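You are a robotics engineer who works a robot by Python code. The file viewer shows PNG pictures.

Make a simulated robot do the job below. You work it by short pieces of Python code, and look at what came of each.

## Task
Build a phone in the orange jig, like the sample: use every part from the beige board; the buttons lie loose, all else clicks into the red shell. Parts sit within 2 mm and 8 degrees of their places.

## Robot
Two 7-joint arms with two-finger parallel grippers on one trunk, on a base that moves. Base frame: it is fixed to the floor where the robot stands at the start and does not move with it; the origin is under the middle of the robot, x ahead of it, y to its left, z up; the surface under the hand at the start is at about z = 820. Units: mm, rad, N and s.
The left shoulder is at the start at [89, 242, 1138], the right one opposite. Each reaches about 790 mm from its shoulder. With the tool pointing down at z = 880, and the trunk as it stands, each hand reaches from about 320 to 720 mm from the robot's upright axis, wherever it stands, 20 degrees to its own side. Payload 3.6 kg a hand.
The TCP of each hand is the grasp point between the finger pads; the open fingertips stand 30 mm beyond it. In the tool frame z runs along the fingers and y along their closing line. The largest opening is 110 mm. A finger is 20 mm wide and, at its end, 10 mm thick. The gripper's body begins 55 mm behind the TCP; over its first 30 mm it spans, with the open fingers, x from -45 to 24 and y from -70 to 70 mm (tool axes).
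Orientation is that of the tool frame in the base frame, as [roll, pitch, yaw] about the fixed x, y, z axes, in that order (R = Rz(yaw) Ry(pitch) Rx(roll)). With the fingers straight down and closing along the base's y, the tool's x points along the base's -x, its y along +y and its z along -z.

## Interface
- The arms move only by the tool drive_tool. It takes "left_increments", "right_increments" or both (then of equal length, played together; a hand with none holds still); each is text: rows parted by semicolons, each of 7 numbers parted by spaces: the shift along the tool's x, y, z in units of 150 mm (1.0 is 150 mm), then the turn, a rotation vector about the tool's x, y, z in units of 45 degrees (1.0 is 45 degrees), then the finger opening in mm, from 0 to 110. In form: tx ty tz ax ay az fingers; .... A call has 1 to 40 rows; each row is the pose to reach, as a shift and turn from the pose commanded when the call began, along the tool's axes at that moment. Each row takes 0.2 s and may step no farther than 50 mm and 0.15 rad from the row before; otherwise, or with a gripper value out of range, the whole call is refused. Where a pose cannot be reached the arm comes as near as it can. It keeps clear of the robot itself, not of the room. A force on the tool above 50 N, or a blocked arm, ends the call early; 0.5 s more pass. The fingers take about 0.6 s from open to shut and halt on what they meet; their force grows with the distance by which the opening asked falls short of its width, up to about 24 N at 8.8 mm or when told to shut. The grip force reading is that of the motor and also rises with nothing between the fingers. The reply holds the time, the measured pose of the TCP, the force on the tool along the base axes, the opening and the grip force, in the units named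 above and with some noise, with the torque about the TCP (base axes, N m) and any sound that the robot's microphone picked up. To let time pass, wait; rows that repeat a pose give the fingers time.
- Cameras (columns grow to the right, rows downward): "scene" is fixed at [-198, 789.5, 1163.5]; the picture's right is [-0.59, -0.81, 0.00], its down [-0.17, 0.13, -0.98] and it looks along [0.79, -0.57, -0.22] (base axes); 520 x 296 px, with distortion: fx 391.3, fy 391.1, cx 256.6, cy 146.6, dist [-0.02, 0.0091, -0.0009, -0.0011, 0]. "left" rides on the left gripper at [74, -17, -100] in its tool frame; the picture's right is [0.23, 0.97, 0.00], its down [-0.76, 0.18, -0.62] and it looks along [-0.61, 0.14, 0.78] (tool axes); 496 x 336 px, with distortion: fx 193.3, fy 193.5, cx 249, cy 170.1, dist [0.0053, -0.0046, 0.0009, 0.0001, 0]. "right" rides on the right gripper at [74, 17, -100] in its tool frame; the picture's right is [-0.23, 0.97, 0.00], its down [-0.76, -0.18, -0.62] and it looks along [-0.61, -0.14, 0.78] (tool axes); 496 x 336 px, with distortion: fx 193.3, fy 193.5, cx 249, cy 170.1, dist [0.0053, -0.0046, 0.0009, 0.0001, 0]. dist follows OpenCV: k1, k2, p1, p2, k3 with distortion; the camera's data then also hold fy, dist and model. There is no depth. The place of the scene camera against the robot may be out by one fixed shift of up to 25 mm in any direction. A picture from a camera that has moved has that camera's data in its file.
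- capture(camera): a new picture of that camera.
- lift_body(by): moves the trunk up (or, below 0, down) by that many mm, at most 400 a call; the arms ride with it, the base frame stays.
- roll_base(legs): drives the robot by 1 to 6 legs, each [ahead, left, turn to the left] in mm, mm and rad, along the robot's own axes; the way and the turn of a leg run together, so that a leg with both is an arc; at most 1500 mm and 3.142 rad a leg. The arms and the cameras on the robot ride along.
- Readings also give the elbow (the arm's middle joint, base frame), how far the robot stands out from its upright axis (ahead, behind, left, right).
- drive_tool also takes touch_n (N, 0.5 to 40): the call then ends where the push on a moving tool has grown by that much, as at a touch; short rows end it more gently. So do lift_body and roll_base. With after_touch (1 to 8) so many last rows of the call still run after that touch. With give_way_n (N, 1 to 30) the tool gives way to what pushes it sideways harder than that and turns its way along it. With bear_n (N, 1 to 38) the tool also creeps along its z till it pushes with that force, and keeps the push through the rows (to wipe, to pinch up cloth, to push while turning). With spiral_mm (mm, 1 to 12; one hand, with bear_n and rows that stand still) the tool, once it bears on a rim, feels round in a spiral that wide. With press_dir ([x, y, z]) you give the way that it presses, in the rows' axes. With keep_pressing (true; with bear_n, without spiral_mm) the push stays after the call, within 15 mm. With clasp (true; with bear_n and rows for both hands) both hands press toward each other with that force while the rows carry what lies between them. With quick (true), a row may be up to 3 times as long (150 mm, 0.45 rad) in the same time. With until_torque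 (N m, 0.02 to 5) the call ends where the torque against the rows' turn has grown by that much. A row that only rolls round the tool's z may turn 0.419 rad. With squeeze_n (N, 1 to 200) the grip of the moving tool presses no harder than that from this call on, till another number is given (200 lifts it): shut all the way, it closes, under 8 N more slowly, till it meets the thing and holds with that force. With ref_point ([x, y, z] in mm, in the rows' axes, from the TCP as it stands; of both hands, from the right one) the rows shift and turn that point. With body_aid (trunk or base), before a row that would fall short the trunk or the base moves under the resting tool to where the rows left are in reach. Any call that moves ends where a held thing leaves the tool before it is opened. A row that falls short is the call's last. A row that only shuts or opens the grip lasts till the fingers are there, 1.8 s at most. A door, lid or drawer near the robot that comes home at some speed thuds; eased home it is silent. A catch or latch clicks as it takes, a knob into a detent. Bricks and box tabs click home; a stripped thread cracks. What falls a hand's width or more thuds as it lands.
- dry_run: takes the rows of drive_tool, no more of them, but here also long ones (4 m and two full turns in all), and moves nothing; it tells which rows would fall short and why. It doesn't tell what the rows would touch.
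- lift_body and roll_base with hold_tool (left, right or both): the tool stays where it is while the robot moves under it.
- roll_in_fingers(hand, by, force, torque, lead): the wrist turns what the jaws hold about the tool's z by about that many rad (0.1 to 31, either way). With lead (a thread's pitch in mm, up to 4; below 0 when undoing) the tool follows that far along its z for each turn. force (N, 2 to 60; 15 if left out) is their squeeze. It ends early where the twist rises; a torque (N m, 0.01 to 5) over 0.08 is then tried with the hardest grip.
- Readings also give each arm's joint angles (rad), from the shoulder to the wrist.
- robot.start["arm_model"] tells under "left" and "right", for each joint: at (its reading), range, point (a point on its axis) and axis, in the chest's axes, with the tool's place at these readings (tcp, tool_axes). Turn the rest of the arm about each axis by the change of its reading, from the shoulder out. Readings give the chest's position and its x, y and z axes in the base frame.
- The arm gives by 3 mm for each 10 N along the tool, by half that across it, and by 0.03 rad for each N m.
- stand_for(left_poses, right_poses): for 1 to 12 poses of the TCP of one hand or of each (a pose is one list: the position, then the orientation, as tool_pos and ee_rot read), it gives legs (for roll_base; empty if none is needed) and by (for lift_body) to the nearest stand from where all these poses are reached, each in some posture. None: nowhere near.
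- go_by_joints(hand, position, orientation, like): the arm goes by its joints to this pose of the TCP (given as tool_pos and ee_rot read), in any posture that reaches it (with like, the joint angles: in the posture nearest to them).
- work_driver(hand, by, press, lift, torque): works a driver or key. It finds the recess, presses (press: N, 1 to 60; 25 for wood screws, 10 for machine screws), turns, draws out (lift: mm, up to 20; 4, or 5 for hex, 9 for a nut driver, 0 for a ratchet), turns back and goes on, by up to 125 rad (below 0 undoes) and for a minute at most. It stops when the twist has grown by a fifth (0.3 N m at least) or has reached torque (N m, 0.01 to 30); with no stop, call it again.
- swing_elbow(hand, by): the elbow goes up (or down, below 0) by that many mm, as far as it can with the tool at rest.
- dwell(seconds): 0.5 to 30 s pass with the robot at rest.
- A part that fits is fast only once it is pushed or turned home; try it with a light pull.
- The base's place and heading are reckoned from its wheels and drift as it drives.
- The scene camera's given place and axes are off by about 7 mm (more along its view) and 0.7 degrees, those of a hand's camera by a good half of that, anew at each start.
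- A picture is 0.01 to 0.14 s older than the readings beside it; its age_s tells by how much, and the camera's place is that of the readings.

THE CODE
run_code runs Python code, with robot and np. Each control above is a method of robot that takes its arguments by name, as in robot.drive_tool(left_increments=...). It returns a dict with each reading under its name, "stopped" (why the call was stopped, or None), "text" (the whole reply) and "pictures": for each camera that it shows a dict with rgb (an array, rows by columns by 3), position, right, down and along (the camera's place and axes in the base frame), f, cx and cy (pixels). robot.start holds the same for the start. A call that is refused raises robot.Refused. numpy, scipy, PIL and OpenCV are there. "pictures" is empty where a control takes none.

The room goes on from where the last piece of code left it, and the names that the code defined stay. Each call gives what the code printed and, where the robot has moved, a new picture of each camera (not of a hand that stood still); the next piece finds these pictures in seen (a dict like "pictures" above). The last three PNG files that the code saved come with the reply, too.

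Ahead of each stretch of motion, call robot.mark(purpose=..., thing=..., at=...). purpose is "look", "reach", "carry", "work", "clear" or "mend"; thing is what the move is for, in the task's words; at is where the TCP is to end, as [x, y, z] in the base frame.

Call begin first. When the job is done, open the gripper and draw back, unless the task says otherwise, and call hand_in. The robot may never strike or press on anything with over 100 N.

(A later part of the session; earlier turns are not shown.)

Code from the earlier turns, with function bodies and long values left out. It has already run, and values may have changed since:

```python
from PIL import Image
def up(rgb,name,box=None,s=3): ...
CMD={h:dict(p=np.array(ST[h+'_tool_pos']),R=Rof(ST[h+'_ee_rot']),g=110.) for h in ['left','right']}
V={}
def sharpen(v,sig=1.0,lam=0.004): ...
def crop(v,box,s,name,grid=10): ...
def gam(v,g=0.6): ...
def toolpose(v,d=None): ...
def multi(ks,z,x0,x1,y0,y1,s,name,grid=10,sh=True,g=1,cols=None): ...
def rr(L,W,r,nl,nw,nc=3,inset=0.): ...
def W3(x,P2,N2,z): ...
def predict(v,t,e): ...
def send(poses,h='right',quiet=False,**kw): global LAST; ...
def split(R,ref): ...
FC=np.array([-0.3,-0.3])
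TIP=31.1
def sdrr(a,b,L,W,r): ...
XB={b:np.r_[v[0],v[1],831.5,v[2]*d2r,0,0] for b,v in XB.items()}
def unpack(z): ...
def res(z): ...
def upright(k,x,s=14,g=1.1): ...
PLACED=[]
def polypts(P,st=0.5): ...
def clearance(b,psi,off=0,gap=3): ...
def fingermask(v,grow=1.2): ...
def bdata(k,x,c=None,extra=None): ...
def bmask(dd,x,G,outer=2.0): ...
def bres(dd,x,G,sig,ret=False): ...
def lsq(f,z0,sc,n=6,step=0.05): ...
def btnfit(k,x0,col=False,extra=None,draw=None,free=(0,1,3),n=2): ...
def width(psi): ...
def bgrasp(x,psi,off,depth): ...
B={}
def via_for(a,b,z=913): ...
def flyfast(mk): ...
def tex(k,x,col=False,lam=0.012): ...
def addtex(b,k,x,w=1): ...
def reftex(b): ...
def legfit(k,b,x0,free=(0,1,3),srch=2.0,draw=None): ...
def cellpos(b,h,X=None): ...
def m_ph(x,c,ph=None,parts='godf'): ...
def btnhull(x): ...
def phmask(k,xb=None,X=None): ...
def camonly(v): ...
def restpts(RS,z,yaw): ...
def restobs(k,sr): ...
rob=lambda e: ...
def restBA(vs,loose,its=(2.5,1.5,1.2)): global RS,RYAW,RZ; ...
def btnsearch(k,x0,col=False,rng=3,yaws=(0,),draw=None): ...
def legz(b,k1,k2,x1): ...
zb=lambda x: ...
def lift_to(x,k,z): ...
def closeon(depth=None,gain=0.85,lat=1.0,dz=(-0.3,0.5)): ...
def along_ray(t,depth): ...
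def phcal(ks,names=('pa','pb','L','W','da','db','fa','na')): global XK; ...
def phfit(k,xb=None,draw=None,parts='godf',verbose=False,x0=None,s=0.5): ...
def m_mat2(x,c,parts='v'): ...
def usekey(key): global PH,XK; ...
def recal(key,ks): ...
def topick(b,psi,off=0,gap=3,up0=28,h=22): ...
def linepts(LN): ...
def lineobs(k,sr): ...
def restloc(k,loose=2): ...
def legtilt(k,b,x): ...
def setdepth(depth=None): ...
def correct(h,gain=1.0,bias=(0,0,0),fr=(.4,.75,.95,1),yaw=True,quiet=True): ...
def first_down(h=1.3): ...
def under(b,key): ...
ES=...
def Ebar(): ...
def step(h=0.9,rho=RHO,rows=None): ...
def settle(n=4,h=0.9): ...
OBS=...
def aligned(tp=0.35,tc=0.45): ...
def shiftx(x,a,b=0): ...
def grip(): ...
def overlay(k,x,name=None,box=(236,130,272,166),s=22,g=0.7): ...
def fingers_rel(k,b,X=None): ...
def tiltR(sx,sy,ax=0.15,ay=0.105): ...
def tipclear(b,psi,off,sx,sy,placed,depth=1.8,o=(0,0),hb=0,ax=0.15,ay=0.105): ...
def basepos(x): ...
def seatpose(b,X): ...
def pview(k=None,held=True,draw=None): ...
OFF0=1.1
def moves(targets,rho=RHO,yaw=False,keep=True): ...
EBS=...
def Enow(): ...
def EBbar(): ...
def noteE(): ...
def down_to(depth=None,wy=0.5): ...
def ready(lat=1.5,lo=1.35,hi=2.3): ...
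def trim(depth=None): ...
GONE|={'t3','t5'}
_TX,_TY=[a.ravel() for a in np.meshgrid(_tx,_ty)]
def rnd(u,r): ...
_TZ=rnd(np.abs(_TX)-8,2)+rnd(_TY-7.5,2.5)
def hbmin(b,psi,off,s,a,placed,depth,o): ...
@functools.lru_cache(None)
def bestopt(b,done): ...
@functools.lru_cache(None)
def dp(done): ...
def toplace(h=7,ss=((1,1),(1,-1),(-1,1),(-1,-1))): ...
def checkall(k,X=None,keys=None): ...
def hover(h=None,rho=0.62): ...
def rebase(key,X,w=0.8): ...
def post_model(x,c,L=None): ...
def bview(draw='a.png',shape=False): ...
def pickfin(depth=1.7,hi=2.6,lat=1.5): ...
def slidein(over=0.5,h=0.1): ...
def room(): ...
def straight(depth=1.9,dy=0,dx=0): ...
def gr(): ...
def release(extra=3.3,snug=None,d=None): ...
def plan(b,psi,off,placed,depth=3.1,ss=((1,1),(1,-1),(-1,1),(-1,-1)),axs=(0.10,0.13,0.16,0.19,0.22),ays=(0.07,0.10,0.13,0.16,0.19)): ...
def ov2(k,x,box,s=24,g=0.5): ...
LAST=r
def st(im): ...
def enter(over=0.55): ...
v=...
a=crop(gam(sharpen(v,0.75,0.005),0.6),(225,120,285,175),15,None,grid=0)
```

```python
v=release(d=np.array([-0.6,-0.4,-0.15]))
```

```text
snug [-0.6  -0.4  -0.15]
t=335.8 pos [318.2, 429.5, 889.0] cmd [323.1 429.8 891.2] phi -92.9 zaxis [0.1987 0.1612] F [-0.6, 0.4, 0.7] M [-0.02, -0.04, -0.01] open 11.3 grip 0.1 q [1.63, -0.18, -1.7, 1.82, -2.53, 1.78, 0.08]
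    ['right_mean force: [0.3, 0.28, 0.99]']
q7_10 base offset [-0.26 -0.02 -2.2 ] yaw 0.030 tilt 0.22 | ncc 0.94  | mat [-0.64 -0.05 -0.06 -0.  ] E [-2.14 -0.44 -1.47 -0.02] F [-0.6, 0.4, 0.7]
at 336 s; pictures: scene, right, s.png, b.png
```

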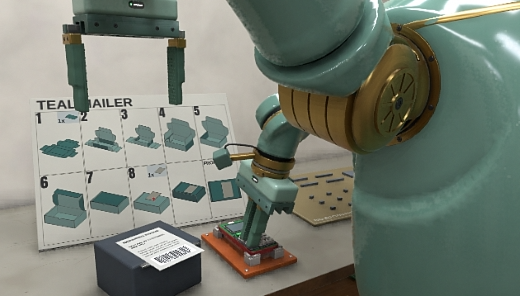

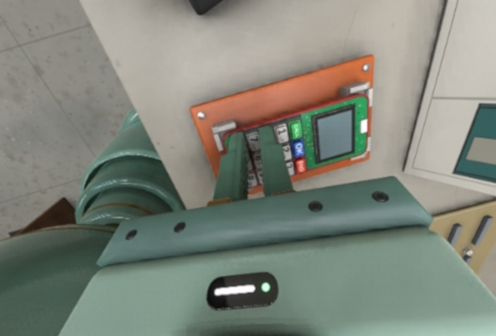

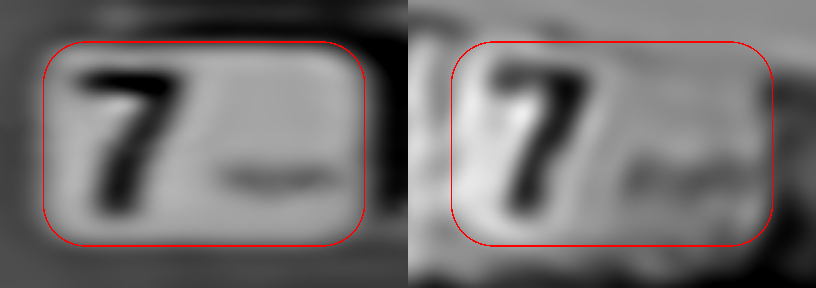

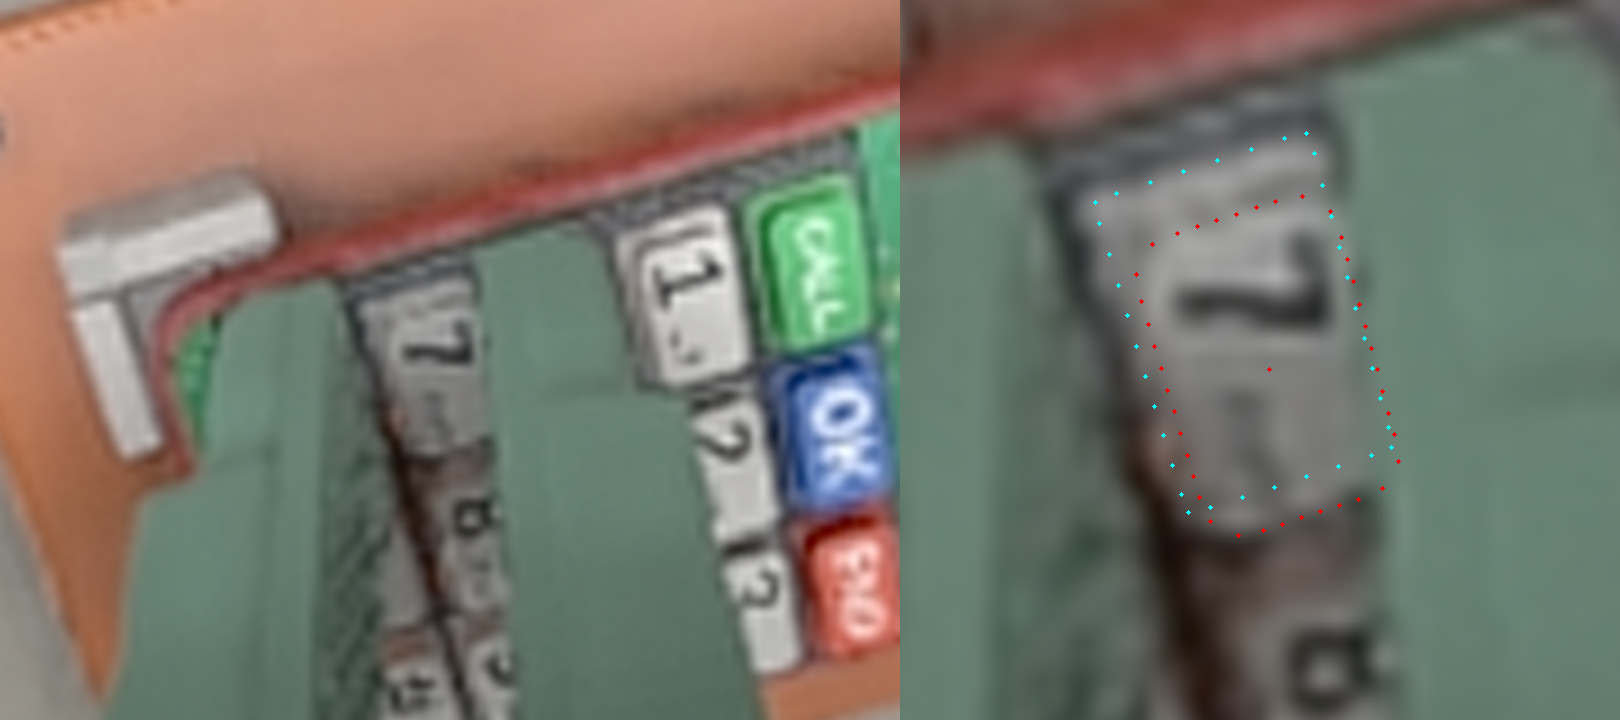

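```python
PLACED.append('7'); rebase(-1,B['X'],0.7)
for k in ('kOK_1','kOK_4','k1_1','k1_4','k2_1','k2_3','k7_1'):
    try: x=legfit(k,'*',XB['*']); print(k,x[:4].round(2),'%.2f'%legfit.ncc, btnsearch(k,XB['*'])[:4].round(2))
    except Exception as e: print(k,e)
print(np.round(OBS[1],1),np.round(OBS[2],1))
Z=_TZ.reshape(len(np.unique(_TY)),-1) if _TX[1]!=_TX[0] else _TZ.reshape(-1,len(np.unique(_TY))).T
print(Z[::2,::4].round(1))
multi(['kOK_1','k1_1','k2_1'],833.55,585,655,65,135,8,'a.png',grid=10)
```

```text
kOK_1 [618.81  99.14 832.58  -2.57] 0.95 [618.7   99.5  832.58  -2.58]
kOK_4 [618.78  99.21 832.58  -2.57] 0.93 [618.65  99.58 832.58  -2.58]
k1_1 [618.59  98.87 832.58  -2.55] 0.97 [618.65  98.99 832.58  -2.57]
k1_4 [618.6   98.79 832.58  -2.55] 0.98 [618.67  98.94 832.58  -2.58]
k2_1 [618.56  99.09 832.58  -2.56] 0.98 [618.55  99.31 832.58  -2.61]
k2_3 [618.57  99.16 832.58  -2.55] 0.96 [618.57  99.25 832.58  -2.58]
k7_1 [618.49  99.04 832.58  -2.57] 0.96 [618.53  98.96 832.58  -2.6 ]
[[638.1 174.9]
 [630.3 115.6]
 [622.4 116.6]
 [630.2 175.9]] [[625.3  84. ]
 [618.1  29. ]
 [610.3  30.1]
 [617.5  85. ]]
[[2.  0.  0.  0.  0.  0.  0.  0.  0.  0.  2. ]
 [2.  0.  0.  0.  0.  0.  0.  0.  0.  0.  2. ]
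 [2.  0.  0.  0.  0.  0.  0.  0.  0.  0.  2. ]
 [2.  0.  0.  0.  0.  0.  0.  0.  0.  0.  2. ]
 [2.  0.  0.  0.  0.  0.  0.  0.  0.  0.  2. ]
 [2.  0.  0.  0.  0.  0.  0.  0.  0.  0.  2. ]
 [2.  0.  0.  0.  0.  0.  0.  0.  0.  0.  2. ]
 [2.  0.  0.  0.  0.  0.  0.  0.  0.  0.  2. ]
 [2.1 0.1 0.1 0.1 0.1 0.1 0.1 0.1 0.1 0.1 2.1]
 [2.5 0.5 0.5 0.5 0.5 0.5 0.5 0.5 0.5 0.5 2.5]
 [4.5 2.5 2.5 2.5 2.5 2.5 2.5 2.5 2.5 2.5 4.5]]
at 336 s; pictures: a.png
```

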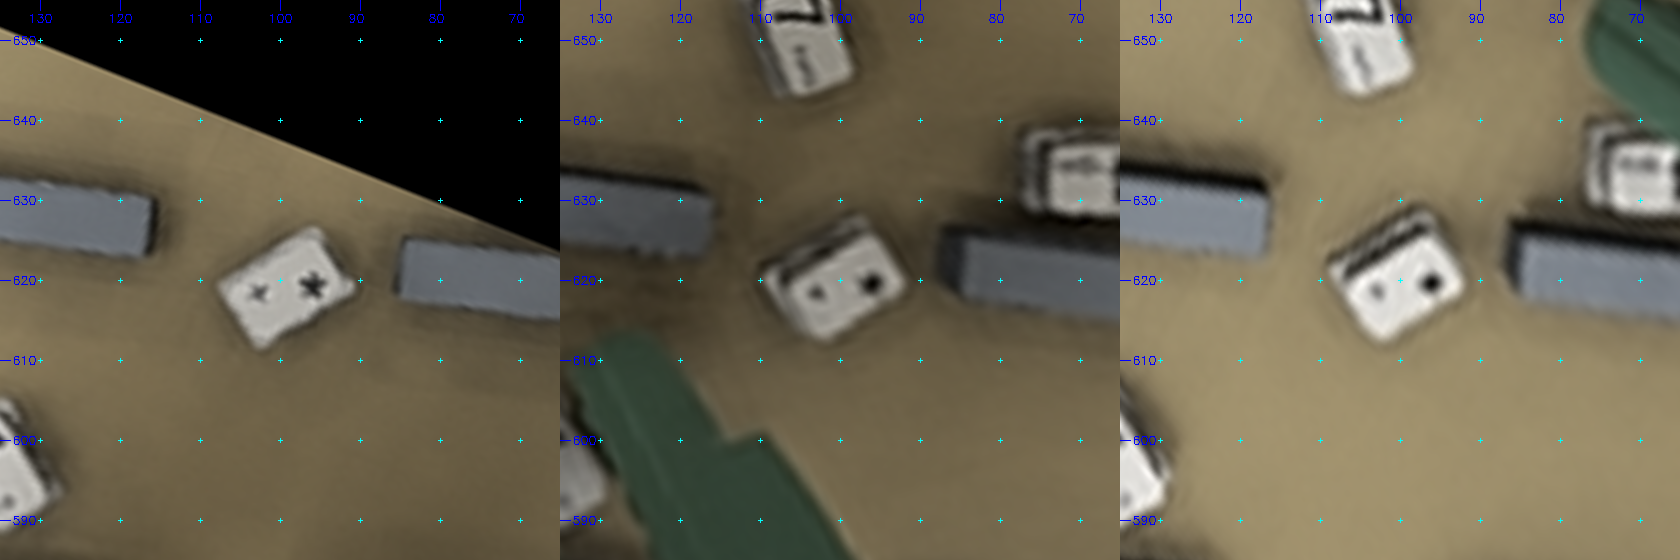

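```python
XB['*'][:2]=[618.6,99.1]; XB['*'][3]=-2.57
Qb=np.vstack([polypts(OBS[1]),polypts(OBS[2])]); xk=XB['*']
Kp=W3(xk,*rr(8.5,13.4,1.5,8,10,5),0)[0][:,:2]
def rooms(ph,ctr,g):
    u=np.array([np.cos(ph),np.sin(ph)]); w=np.array([-u[1],u[0]]); o=[]
    for Q in (Qb,Kp):
        a=(Q-ctr)@u; c=(Q-ctr)@w
        o+=[sdrr(a,c-sg*(g/2+5.1),20,10.2,1.5).min() for sg in(1,-1)]
    return np.array(o)
from scipy.optimize import minimize
for dl in (0,-4,-7,-10,-14):
    ph=xk[3]-np.pi/2+np.radians(dl); u=np.array([np.cos(ph),np.sin(ph)]); w=np.array([-u[1],u[0]])
    r=minimize(lambda z:-rooms(ph,xk[:2]-z[0]*u+z[1]*w,z[2]).min()+0.01*abs(z[1]),[0,0,12.5],method='Nelder-Mead',options=dict(initial_simplex=np.array([[0,0,12.5],[1,0,12.5],[0,.5,12.5],[0,0,13.5]])))
    z=r.x; print(dl,'off %.2f lat %.2f open %.1f'%tuple(z),rooms(ph,xk[:2]-z[0]*u+z[1]*w,z[2]).round(2),'closed',rooms(ph,xk[:2]-z[0]*u+z[1]*w,7.5)[:2].round(2))
for off in(-1,0,1,2): print(off,plan('*',-np.pi/2,off,PLACED,3.4))
```

```text
0 off 0.23 lat -0.00 open 10.6 [1.04 1.04 1.04 1.04] closed [1.04 2.03]
-4 off 63238802184199729142610830851324791243145216.00 lat 167923086736704829547879006996101014627549184.00 open 451449827519700236085419378188082279220248576.0 [3.98695240e+44 8.56749515e+43 3.98695240e+44 8.56749515e+43] closed [1.79436087e+44 1.79436087e+44]
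-7 off 723344106612495155991585840851400354527444992.00 lat 1452974138526372481886062562864077886543888384.00 open 4069264205207550590062206887404103743467159552.0 [3.56182874e+45 9.28198623e+44 3.56182874e+45 9.28198623e+44] closed [1.62307133e+45 1.62307133e+45]
-10 off 7756190654928995992220663031219522402966222225276928.00 lat -672191839409896053648378172176958826465025325006848.00 open 27188617345840854826374077975450403333323713213890560.0 [1.50711511e+52 1.62385815e+52 1.50711511e+52 1.62385815e+52] closed [7.78526399e+51 7.78526399e+51]
-14 off 84407095641969982390545476515523494403270064400760832.00 lat -14982551287000149332235293895241011066233708898942976.00 open 221484126732762917468964916242777624724068289799520256.0 [1.27649684e+53 1.51430633e+53 1.27649684e+53 1.51430633e+53] closed [8.57265107e+52 8.57265107e+52]
-1 (1.55, 0.94, (-1, -1), (0.22, 0.19))
0 (1.55, 0.94, (-1, 1), (0.22, 0.19))
1 (1.55, 0.94, (-1, 1), (0.22, 0.19))
2 (1.59, 0.68, (-1, 1), (0.22, 0.16))
at 336 s; pictures: none, as the robot has not moved
```

```python
for dl in (0,-4,-7,-10,-14):
    ph=xk[3]-np.pi/2+np.radians(dl); u=np.array([np.cos(ph),np.sin(ph)]); w=np.array([-u[1],u[0]])
    best=max(((rooms(ph,xk[:2]-o*u,g).min(),o,g) for o in np.arange(-2,2.1,.2) for g in np.arange(10.5,17,.25)))
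    o,g=best[1:]; print(dl,'off %.2f open %.2f'%(o,g),rooms(ph,xk[:2]-o*u,g).round(2),'closed',rooms(ph,xk[:2]-o*u,7.5)[:2].round(2))
print([(kk,np.round(V[kk]['rd']['right_opening'],1)) for kk in ('k1_1','k1_2','k1_3')], 'asked',8.5+4.4)
```

```text
0 off 0.20 open 10.50 [1.06 1.04 1.   1.  ] closed [1.06 2.01]
-4 off 0.40 open 11.75 [1.43 1.24 1.27 1.27] closed [1.43 2.5 ]
-7 off 2.00 open 16.75 [1.74 1.84 3.51 3.51] closed [0.22 4.13]
-10 off 1.80 open 16.75 [2.58 2.5  3.26 3.26] closed [0.78 4.33]
-14 off 1.80 open 16.75 [3.56 3.67 2.95 2.95] closed [1.2  4.87]
[('k1_1', np.float64(11.6)), ('k1_2', np.float64(11.6)), ('k1_3', np.float64(11.6))] asked 12.9
at 336 s; pictures: none, as the robot has not moved
```

```python
for dl in (-6,-8,-10):
    ph=xk[3]-np.pi/2+np.radians(dl); u=np.array([np.cos(ph),np.sin(ph)]); w=np.array([-u[1],u[0]])
    best=max(((min(rooms(ph,xk[:2]-o*u+l*w,g).min(),0.5+min(rooms(ph,xk[:2]-o*u+l*w,gg)[:2].min() for gg in(7.5,10))),o,g,l) for o in np.arange(-1,2.1,.2) for g in np.arange(11.5,17,.25) for l in(-.3,0,.3)))
    o,g,l=best[1:]; print(dl,'off %.2f open %.2f lat %.1f'%(o,g,l),rooms(ph,xk[:2]-o*u+l*w,g).round(2),'closed',rooms(ph,xk[:2]-o*u+l*w,7.5)[:2].round(2))
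print(np.degrees(xk[3]-np.pi/2), LAST['right_joint angles'])
```

```text
-6 off 0.80 open 13.25 lat 0.3 [1.5  1.57 2.15 1.55] closed [1.3  3.19]
-8 off 1.00 open 14.25 lat 0.3 [1.98 1.77 2.48 1.88] closed [1.35 3.56]
-10 off 1.00 open 14.25 lat 0.0 [2.25 1.96 2.01 2.01] closed [1.58 3.64]
-237.25015334862158 [1.627, -0.175, -1.695, 1.82, -2.534, 1.778, 0.08]
at 336 s; pictures: none, as the robot has not moved
```

```python
EB=np.mean(EBS[-8:],0); print(EB.round(2))
v=topick('*',-np.pi/2-np.radians(9),1.0,gap=2.85,h=13)
def room2():
    p,R=toolpose(V[B['k']]); tip=p+R@np.r_[FC,TIP]; ph=split(R,CMD['right']['phi'])[0]
    print('room bars(+,-) key(+,-)',rooms(ph,tip[:2],CMD['right']['g']).round(2),'closed',rooms(ph,tip[:2],7.5)[:2].round(2),'tip z %.2f'%tip[2])
room2()
```

```text
[-4.33 -2.25 -0.46]
t=341.0 pos [617.9, 100.5, 875.2] cmd [622.4 101.9 875.2] phi 113.8 zaxis [-0.0014 -0.0083] F [-0.8, 0.5, 0.1] M [0.01, 0.0, -0.01] open 13.5 grip 0.0 q [1.45, 0.56, -1.28, 1.31, -2.51, 1.98, 1.31]
restloc k*_1 [28, 20] [-0.8  -0.97 -0.41] [-0.0004  0.002   0.0009] sd [0.09 0.13 0.1 ] tool [617.04  99.76 874.64]
  ncc 0.97 * [618.77  99.04 832.58  -2.55] was [618.6   99.1  832.58  -2.57] | in tool [ 1.37 -1.26 10.96] yaw err 0.015 E [-5.3 -2.1 -0.6]
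room bars(+,-) key(+,-) [4.53 0.34 3.13 1.03] closed [3.77 2.07] tip z 843.54
at 341 s; pictures: scene, right, a.png, b.png
```

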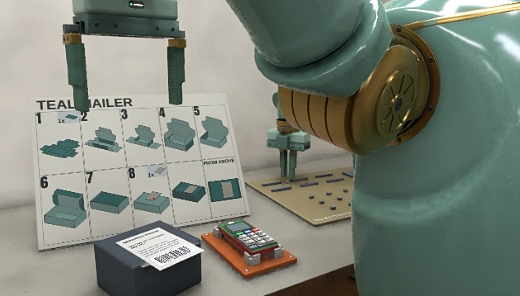

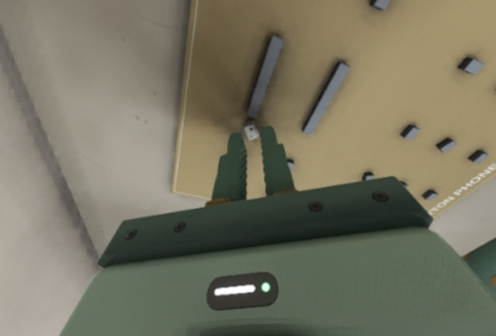

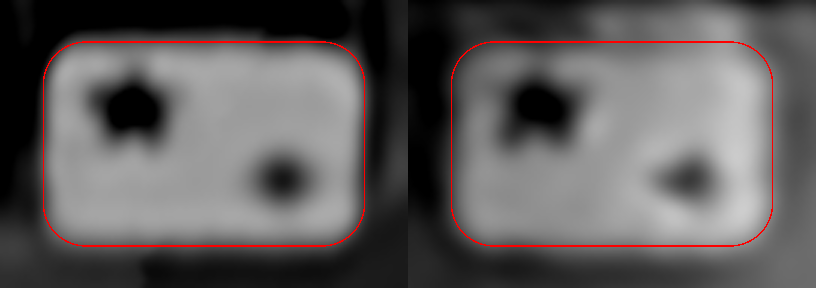

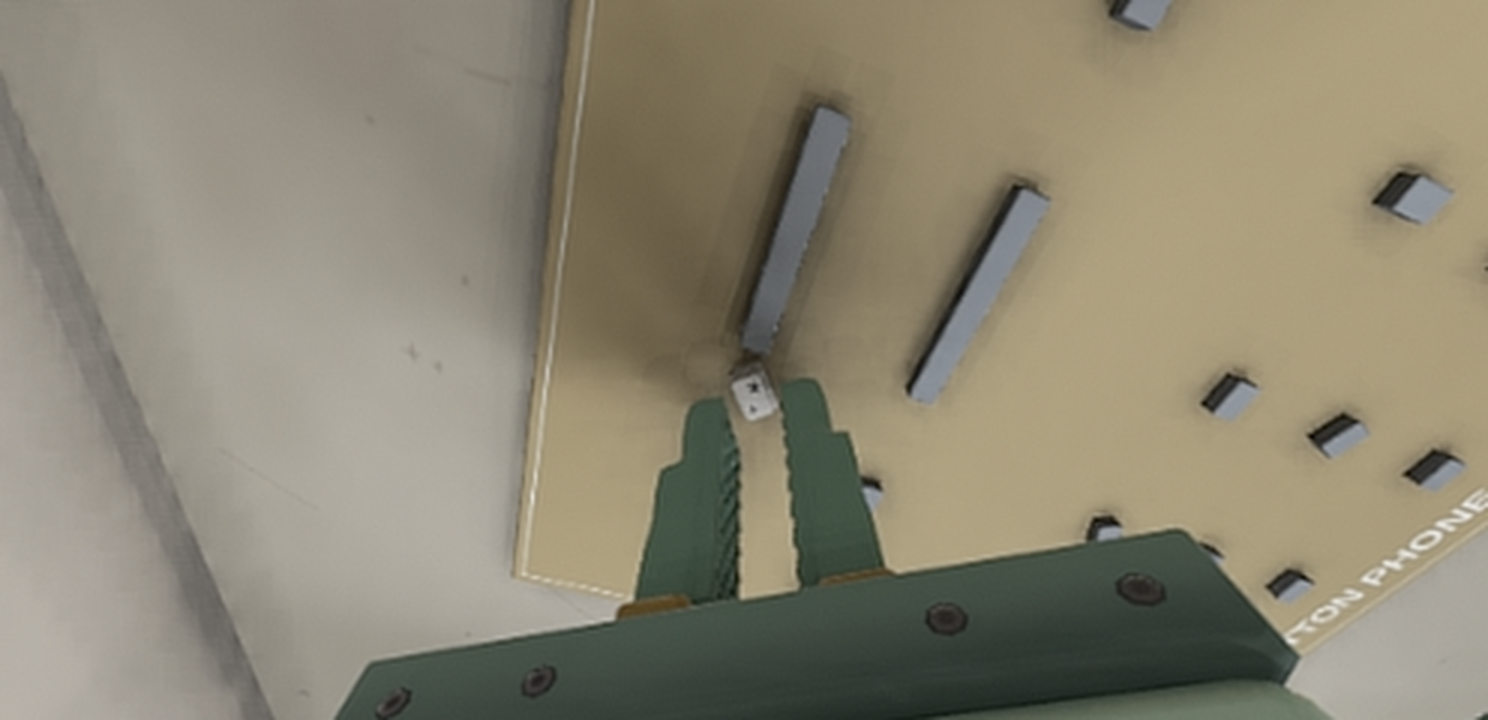

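```python
B['off']=-1.0
v=down_to(-2.4,wy=0); room2()
```

```text
restloc k*_2 [26, 20] [-0.19 -1.67 -0.38] [0.0002 0.0012 0.0013] sd [0.07 0.12 0.09] tool [618.39  97.88 865.91]
  ncc 0.96 * [618.75  99.1  832.58  -2.57] was [618.77  99.04 832.58  -2.57] | in tool [-0.89 -0.72  2.22] yaw err 0.000 E [-5.3 -2.  -0.7]
F [-0.1, -1.1, -0.2] None
room bars(+,-) key(+,-) [2.38 2.   2.65 1.51] closed [1.52 3.74] tip z 834.81
at 342 s; pictures: scene, right, a.png
```

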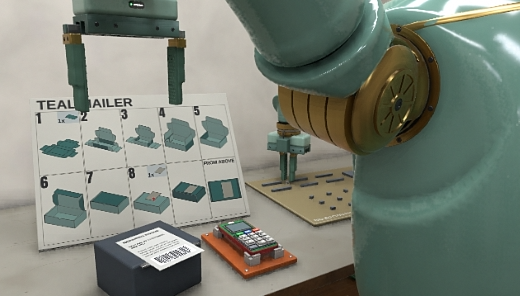

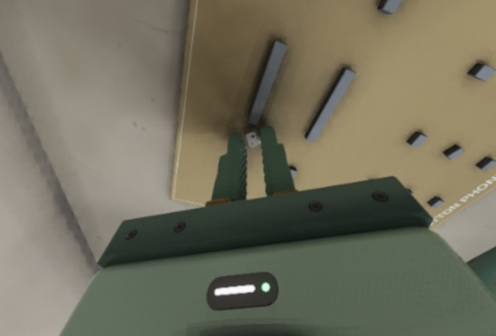

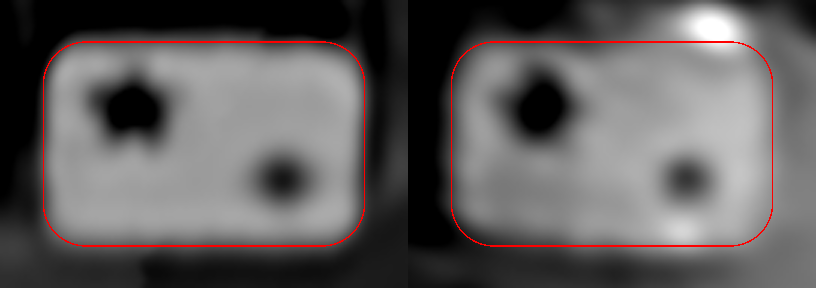

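```python
B['Eb']+=[Enow()]*4
v=straight(2.3,dy=-0.4); room2()
```

```text
down [ 0.21  0.19 -4.55]
restloc k*_3 [26, 20] [-0.37  0.16  0.24] [-0.0003  0.0005  0.0011] sd [0.07 0.11 0.09] tool [618.46  98.43 861.99]
  ncc 0.95 * [618.79  99.   832.58  -2.56] was [618.77  99.04 832.58  -2.57] | in tool [-0.3  -0.39 -1.7 ] yaw err 0.012 E [-5.4 -1.6 -0.1]
F [0.2, 0.4, -0.2] None
room (obstacle, key) +y finger (2.1, 3.2)  -y finger (0.8, 2.5)
room bars(+,-) key(+,-) [2.57 1.46 2.35 1.81] closed [1.97 3.2 ] tip z 830.88
at 343 s; pictures: scene, right, a.png
```

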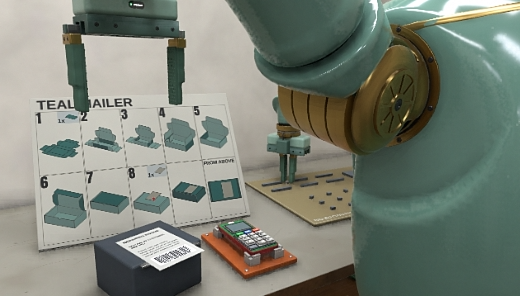

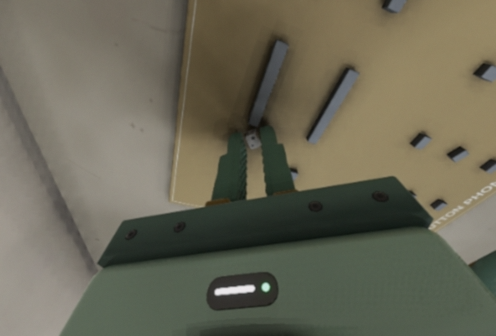

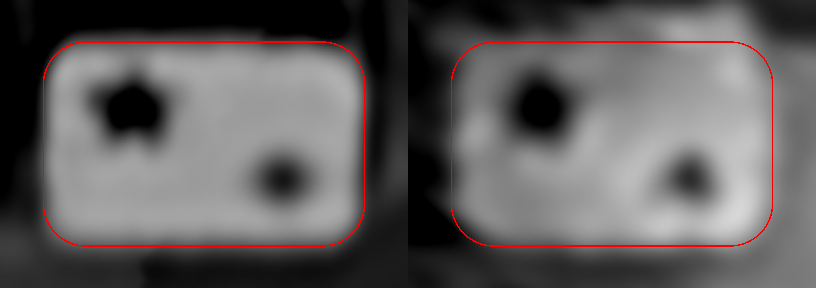

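```python
c=CMD['right']; k0=B['k']; t0=B['t'].copy(); p0=toolpose(V[k0])[0]; XB['*']=B['x'].copy(); p1=c['p']+[0,0,-0.6]
r=send([(p1,c['R'],c['g']),(p1,c['R'],c['g']),(p1,c['R'],width(-np.pi/2)-3.2)])
B['psi']=-np.pi/2; XB['*'][3]-=0.12; v=bview(); B['t0']=t0
print('tool moved',(toolpose(v)[0]-p0).round(2),[(d,float((along_ray(B['t'],d)-t0).round(2)[0])) for d in (2.6,3.1,3.6)])
x1=predict(v,along_ray(B['t'],3.2),np.array([np.pi/2,0,0.])); box=(238,124,268,154)
Image.fromarray(np.hstack([ov2(k0,legfit(k0,'*',xk),box,s=24,g=0.45),ov2(B['k'],x1,box,s=24,g=0.45)])).save('b.png')
```

```text
t=343.9 pos [618.7, 98.8, 861.4] cmd [623.9 100.  861.5] phi 113.3 zaxis [-0.0032 -0.0068] F [0.1, -0.4, -0.3] M [0.01, -0.04, -0.02] open 7.6 grip 6.2 q [1.42, 0.55, -1.28, 1.29, -2.52, 1.96, 1.32]
    ['right_mean force: [-0.05, -0.01, -0.02]']
restloc k*_4 [26, 20] [-0.    0.01 -0.53] [ 0.0002 -0.0002  0.0008] sd [0.07 0.11 0.09] tool [618.45  98.48 861.41]
  ncc 0.95 * [618.09 100.08 832.58  -2.73] was [618.79  99.   832.58  -2.68] | in tool [-1.47 -0.17 -2.28] yaw err 0.001 E [-5.5 -1.5 -0. ]
tool moved [-0.01  0.05 -0.58] [(2.6, -0.99), (3.1, -0.69), (3.6, -0.4)]
at 344 s; pictures: scene, right, a.png, b.png
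```

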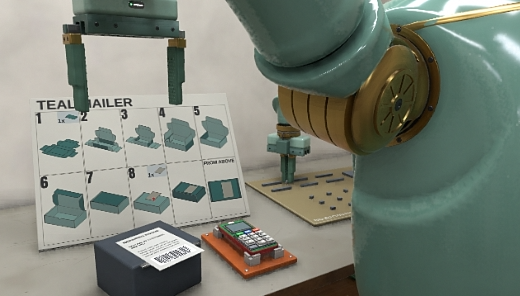

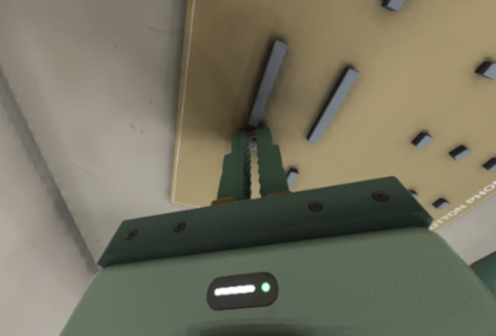

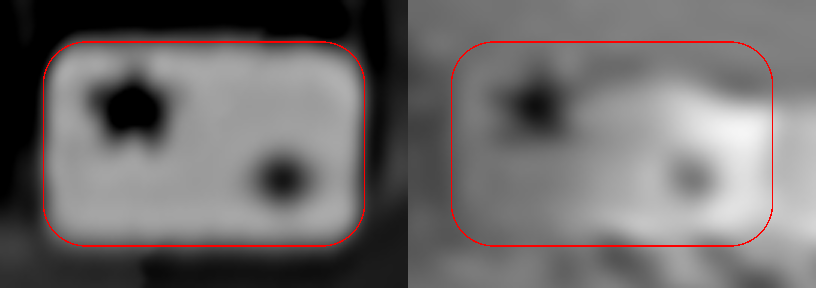

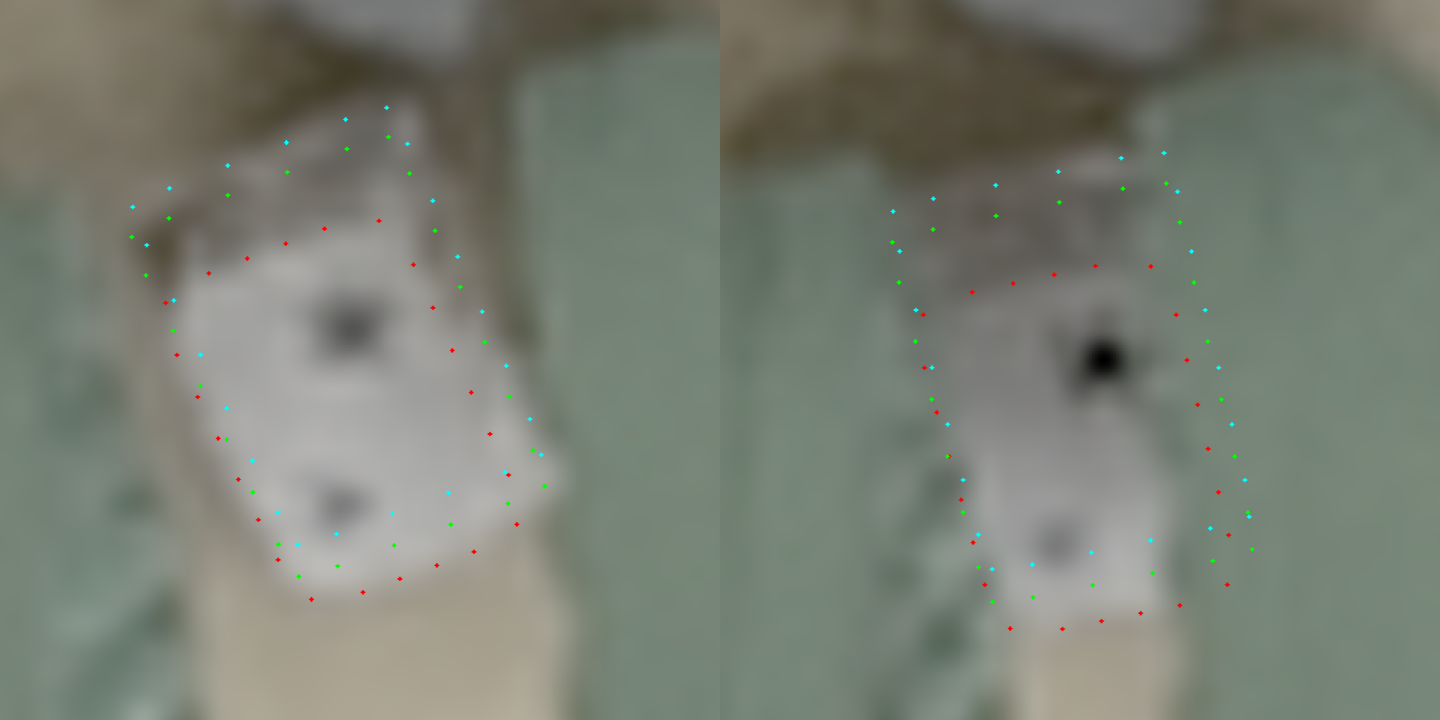

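```python
setdepth(3.4); GONE.add('k_b'); B['e'][0]=-B['psi']; B['sth']=0.35
for s in ((-1,1),(-1,-1)): print(s,plan('*',-np.pi/2,B['t'][0]-FC[0],PLACED,3.4,ss=(s,)))
ES[-1]=[np.array([-2.7,-0.9,-1.7])]*6
v=toplace(h=9.5)
up(gam(sharpen(v,0.8,0.008),0.8)['rgb'],'b.png',s=4,box=(130,40,380,240))
```

```text
depth 3.40 in tool [-0.81 -0.05 -3.4 ]
(-1, 1) (1.46, 0.58, (-1, 1), (0.22, 0.13))
(-1, -1) (1.48, 0.57, (-1, -1), (0.22, 0.13))
corner depth 1.48 hb 0.57 s (-1, -1) slopes (0.22, 0.13)
t=349.0 pos [307.1, 430.8, 899.5] cmd [312.5 431.5 899.8] phi -93.1 zaxis [0.2209 0.104 ] F [0.3, -0.6, -0.3] M [-0.01, -0.01, 0.03] open 7.6 grip 6.2 q [1.72, -0.24, -1.73, 1.8, -2.44, 1.78, 0.13]
q*_5 base offset [ 0.66  0.85 10.11] yaw -0.011 tilt 0.02 | ncc 0.94 slip [0.01 0.03] | mat [-0.22  0.03 -0.08 -0.  ] E [-3.19 -0.88 -1.07 -0.02] F [0.3, -0.6, -0.3]
at 349 s; pictures: scene, right, a.png, s.png, b.png
```

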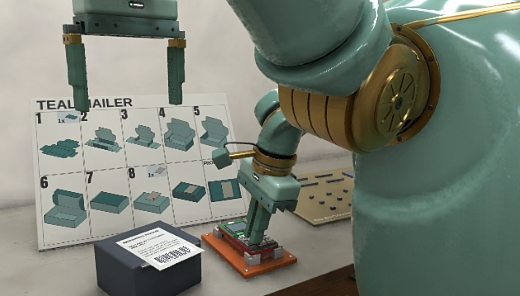

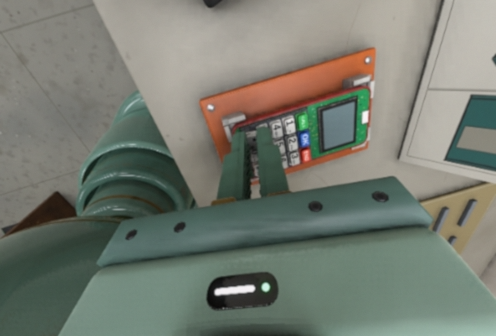

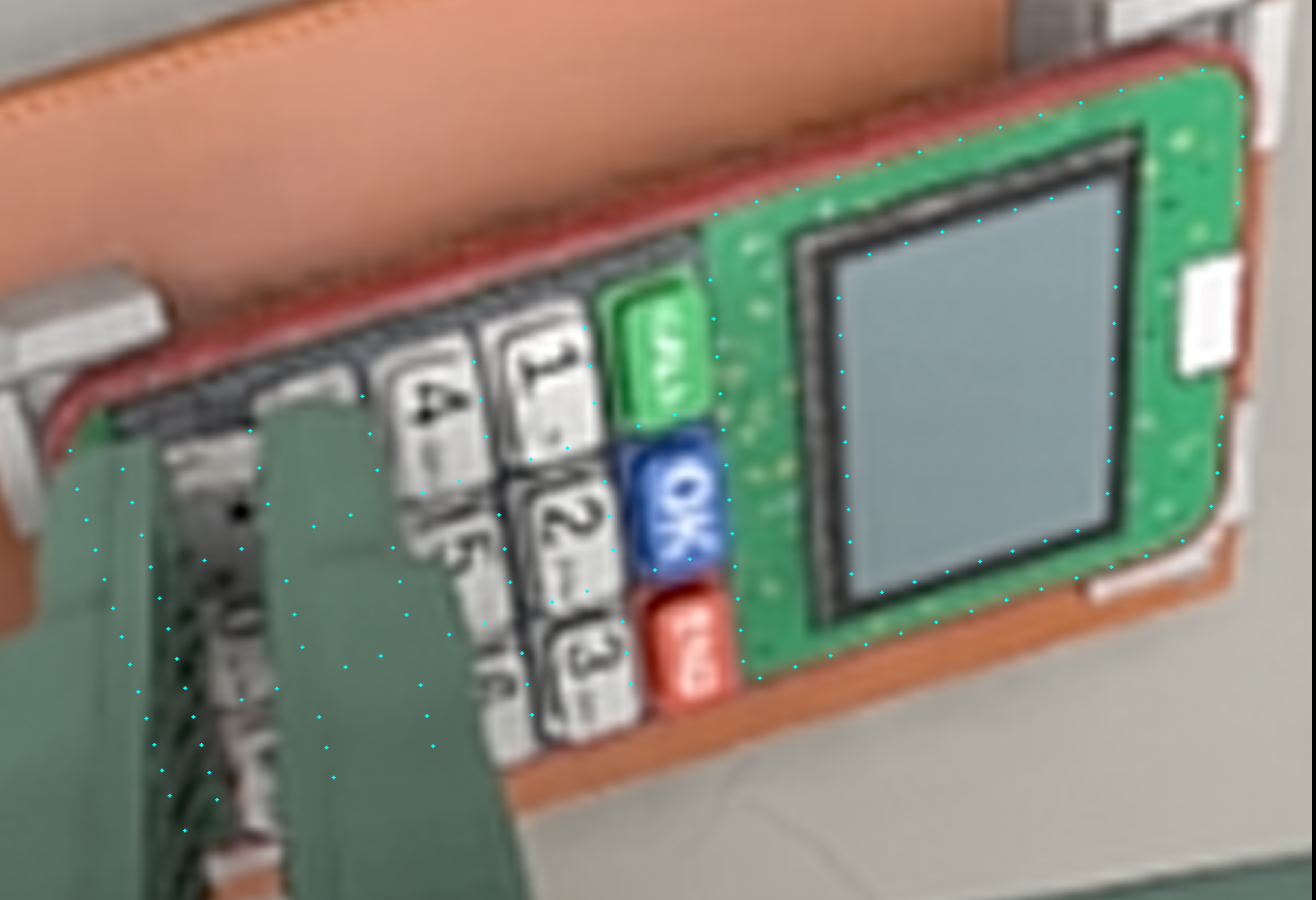

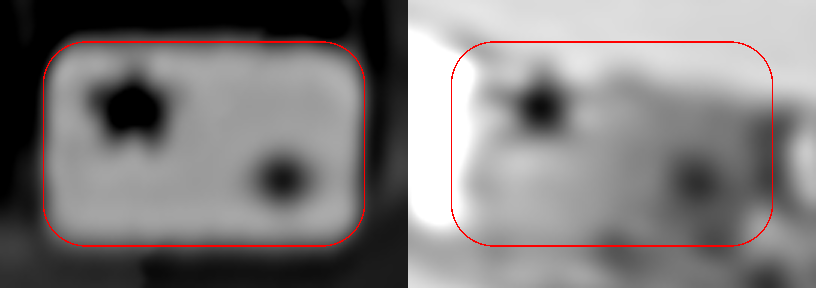

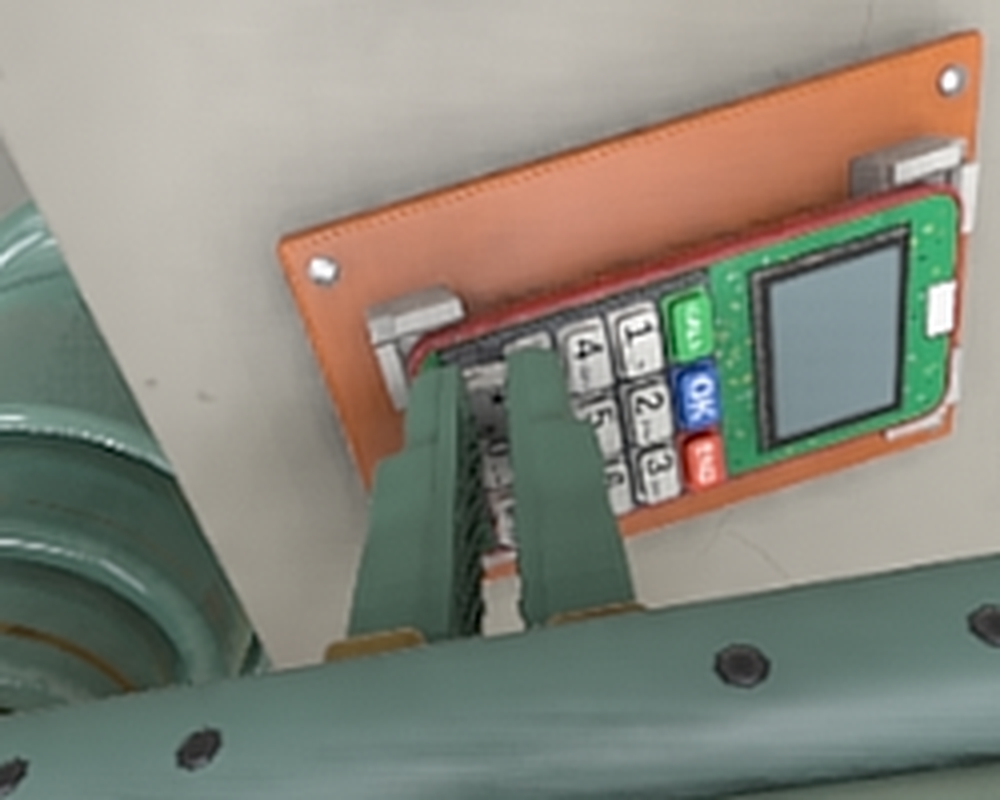

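```python
B['Es']=[np.array([-2.7,-0.7,-1.3])]*6
v=enter(0.55)
a=crop(gam(sharpen(v,0.75,0.005),0.6),(225,115,285,170),15,None,grid=0)
Image.fromarray(np.hstack([a,ov2(B['k'],B['xb'],(238,124,272,157),s=25,g=0.6)])).save('b.png')
```

```text
move [ 0.24  0.18 -7.09] turn 0.000
q*_6 base offset [1.34 1.53 2.15] yaw -0.011 tilt -0.00 | ncc 0.95 slip [0.03 0.04] | mat [-0.23  0.   -0.15  0.  ] E [-2.69 -0.47 -1.94 -0.02] F [0.6, -0.5, 0.4]
  move [-2.03 -1.81 -1.82] turn 0.000
q*_7 base offset [ 0.26 -0.28  0.5 ] yaw -0.013 tilt 0.01 | ncc 0.95 slip [0.04 0.03] | mat [-0.34 -0.04 -0.14  0.  ] E [-1.91 -0.44 -1.77 -0.02] F [1.4, 1.7, 0.9]
at 351 s; pictures: scene, right, s.png, b.png
```

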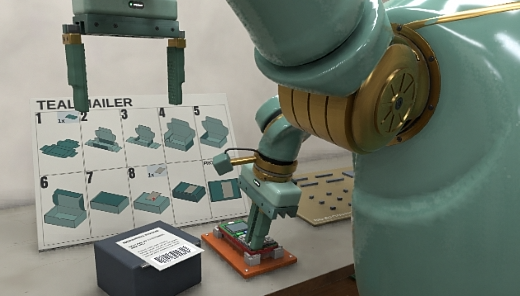

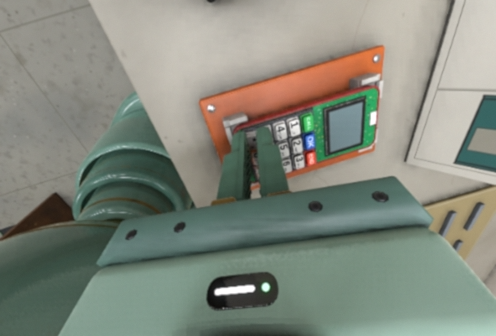

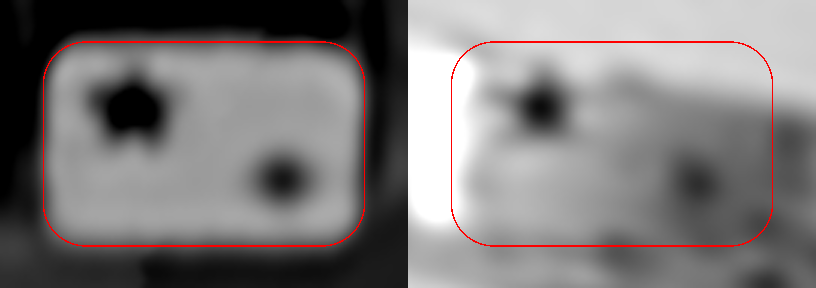

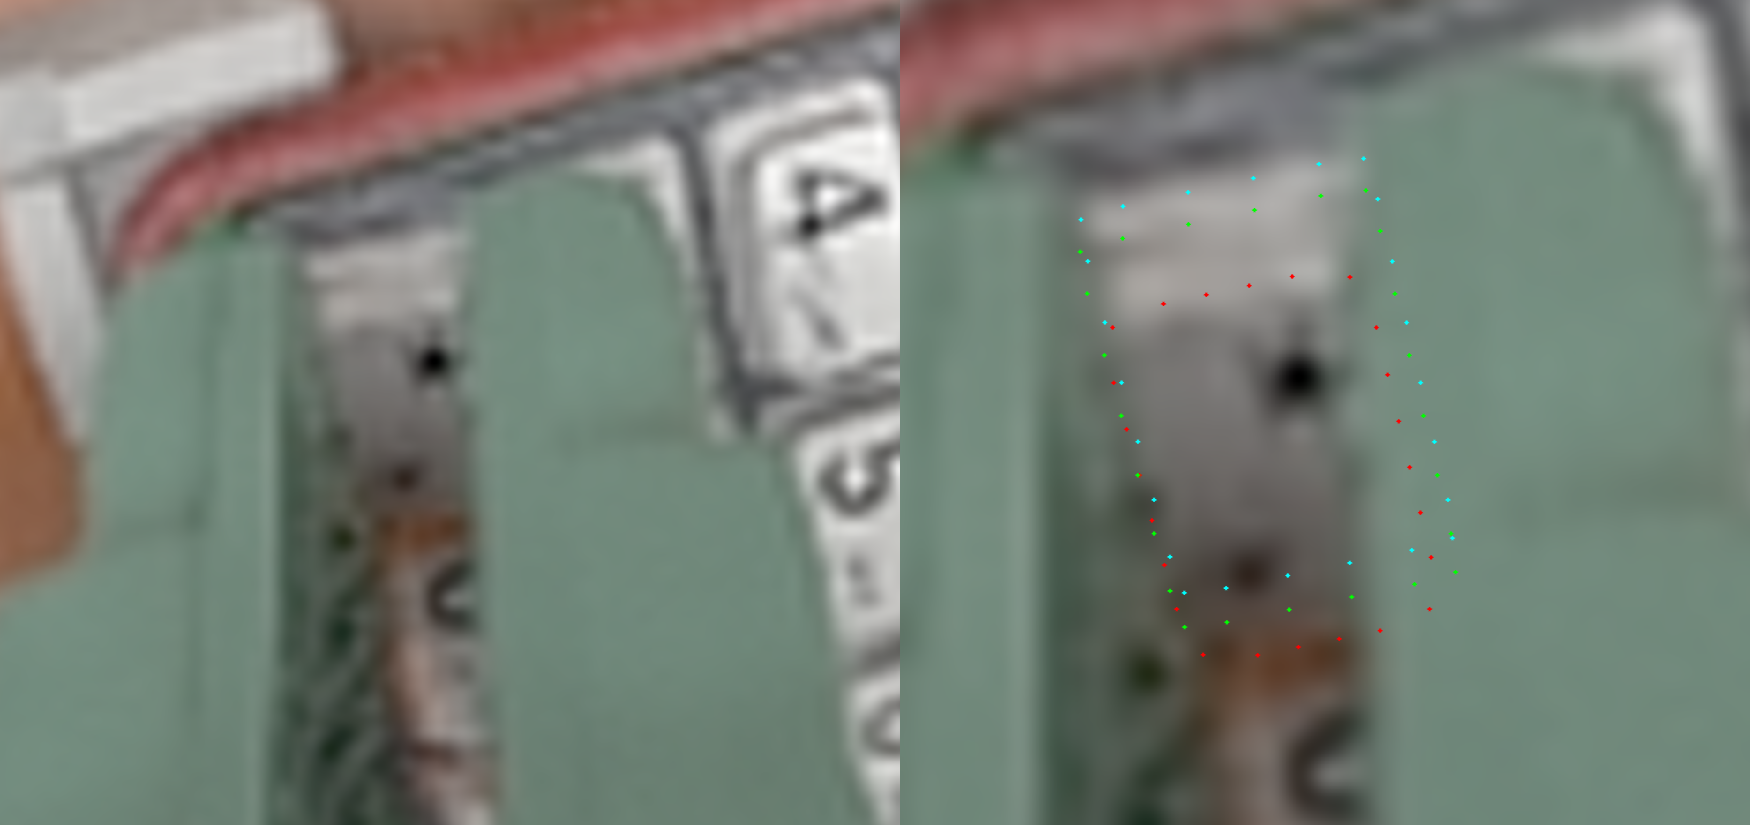

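```python
v=release(d=np.array([-0.4,0.05,0.0]))
```

```text
snug [-0.4   0.05  0.  ]
t=351.8 pos [306.2, 430.4, 888.5] cmd [310.3 429.9 890.9] phi -93.1 zaxis [0.2198 0.1033] F [0.2, -0.6, 1.6] M [-0.01, -0.04, 0.01] open 11.7 grip 0.1 q [1.7, -0.24, -1.75, 1.81, -2.46, 1.76, 0.15]
    ['right_mean force: [0.86, 0.37, 0.85]']
q*_8 base offset [-0.09  0.28 -2.2 ] yaw -0.007 tilt 0.09 | ncc 0.95  | mat [-0.17 -0.1  -0.16  0.  ] E [-3.15 -0.32 -2.12 -0.02] F [0.2, -0.6, 1.6]
at 352 s; pictures: scene, right, s.png, b.png
```

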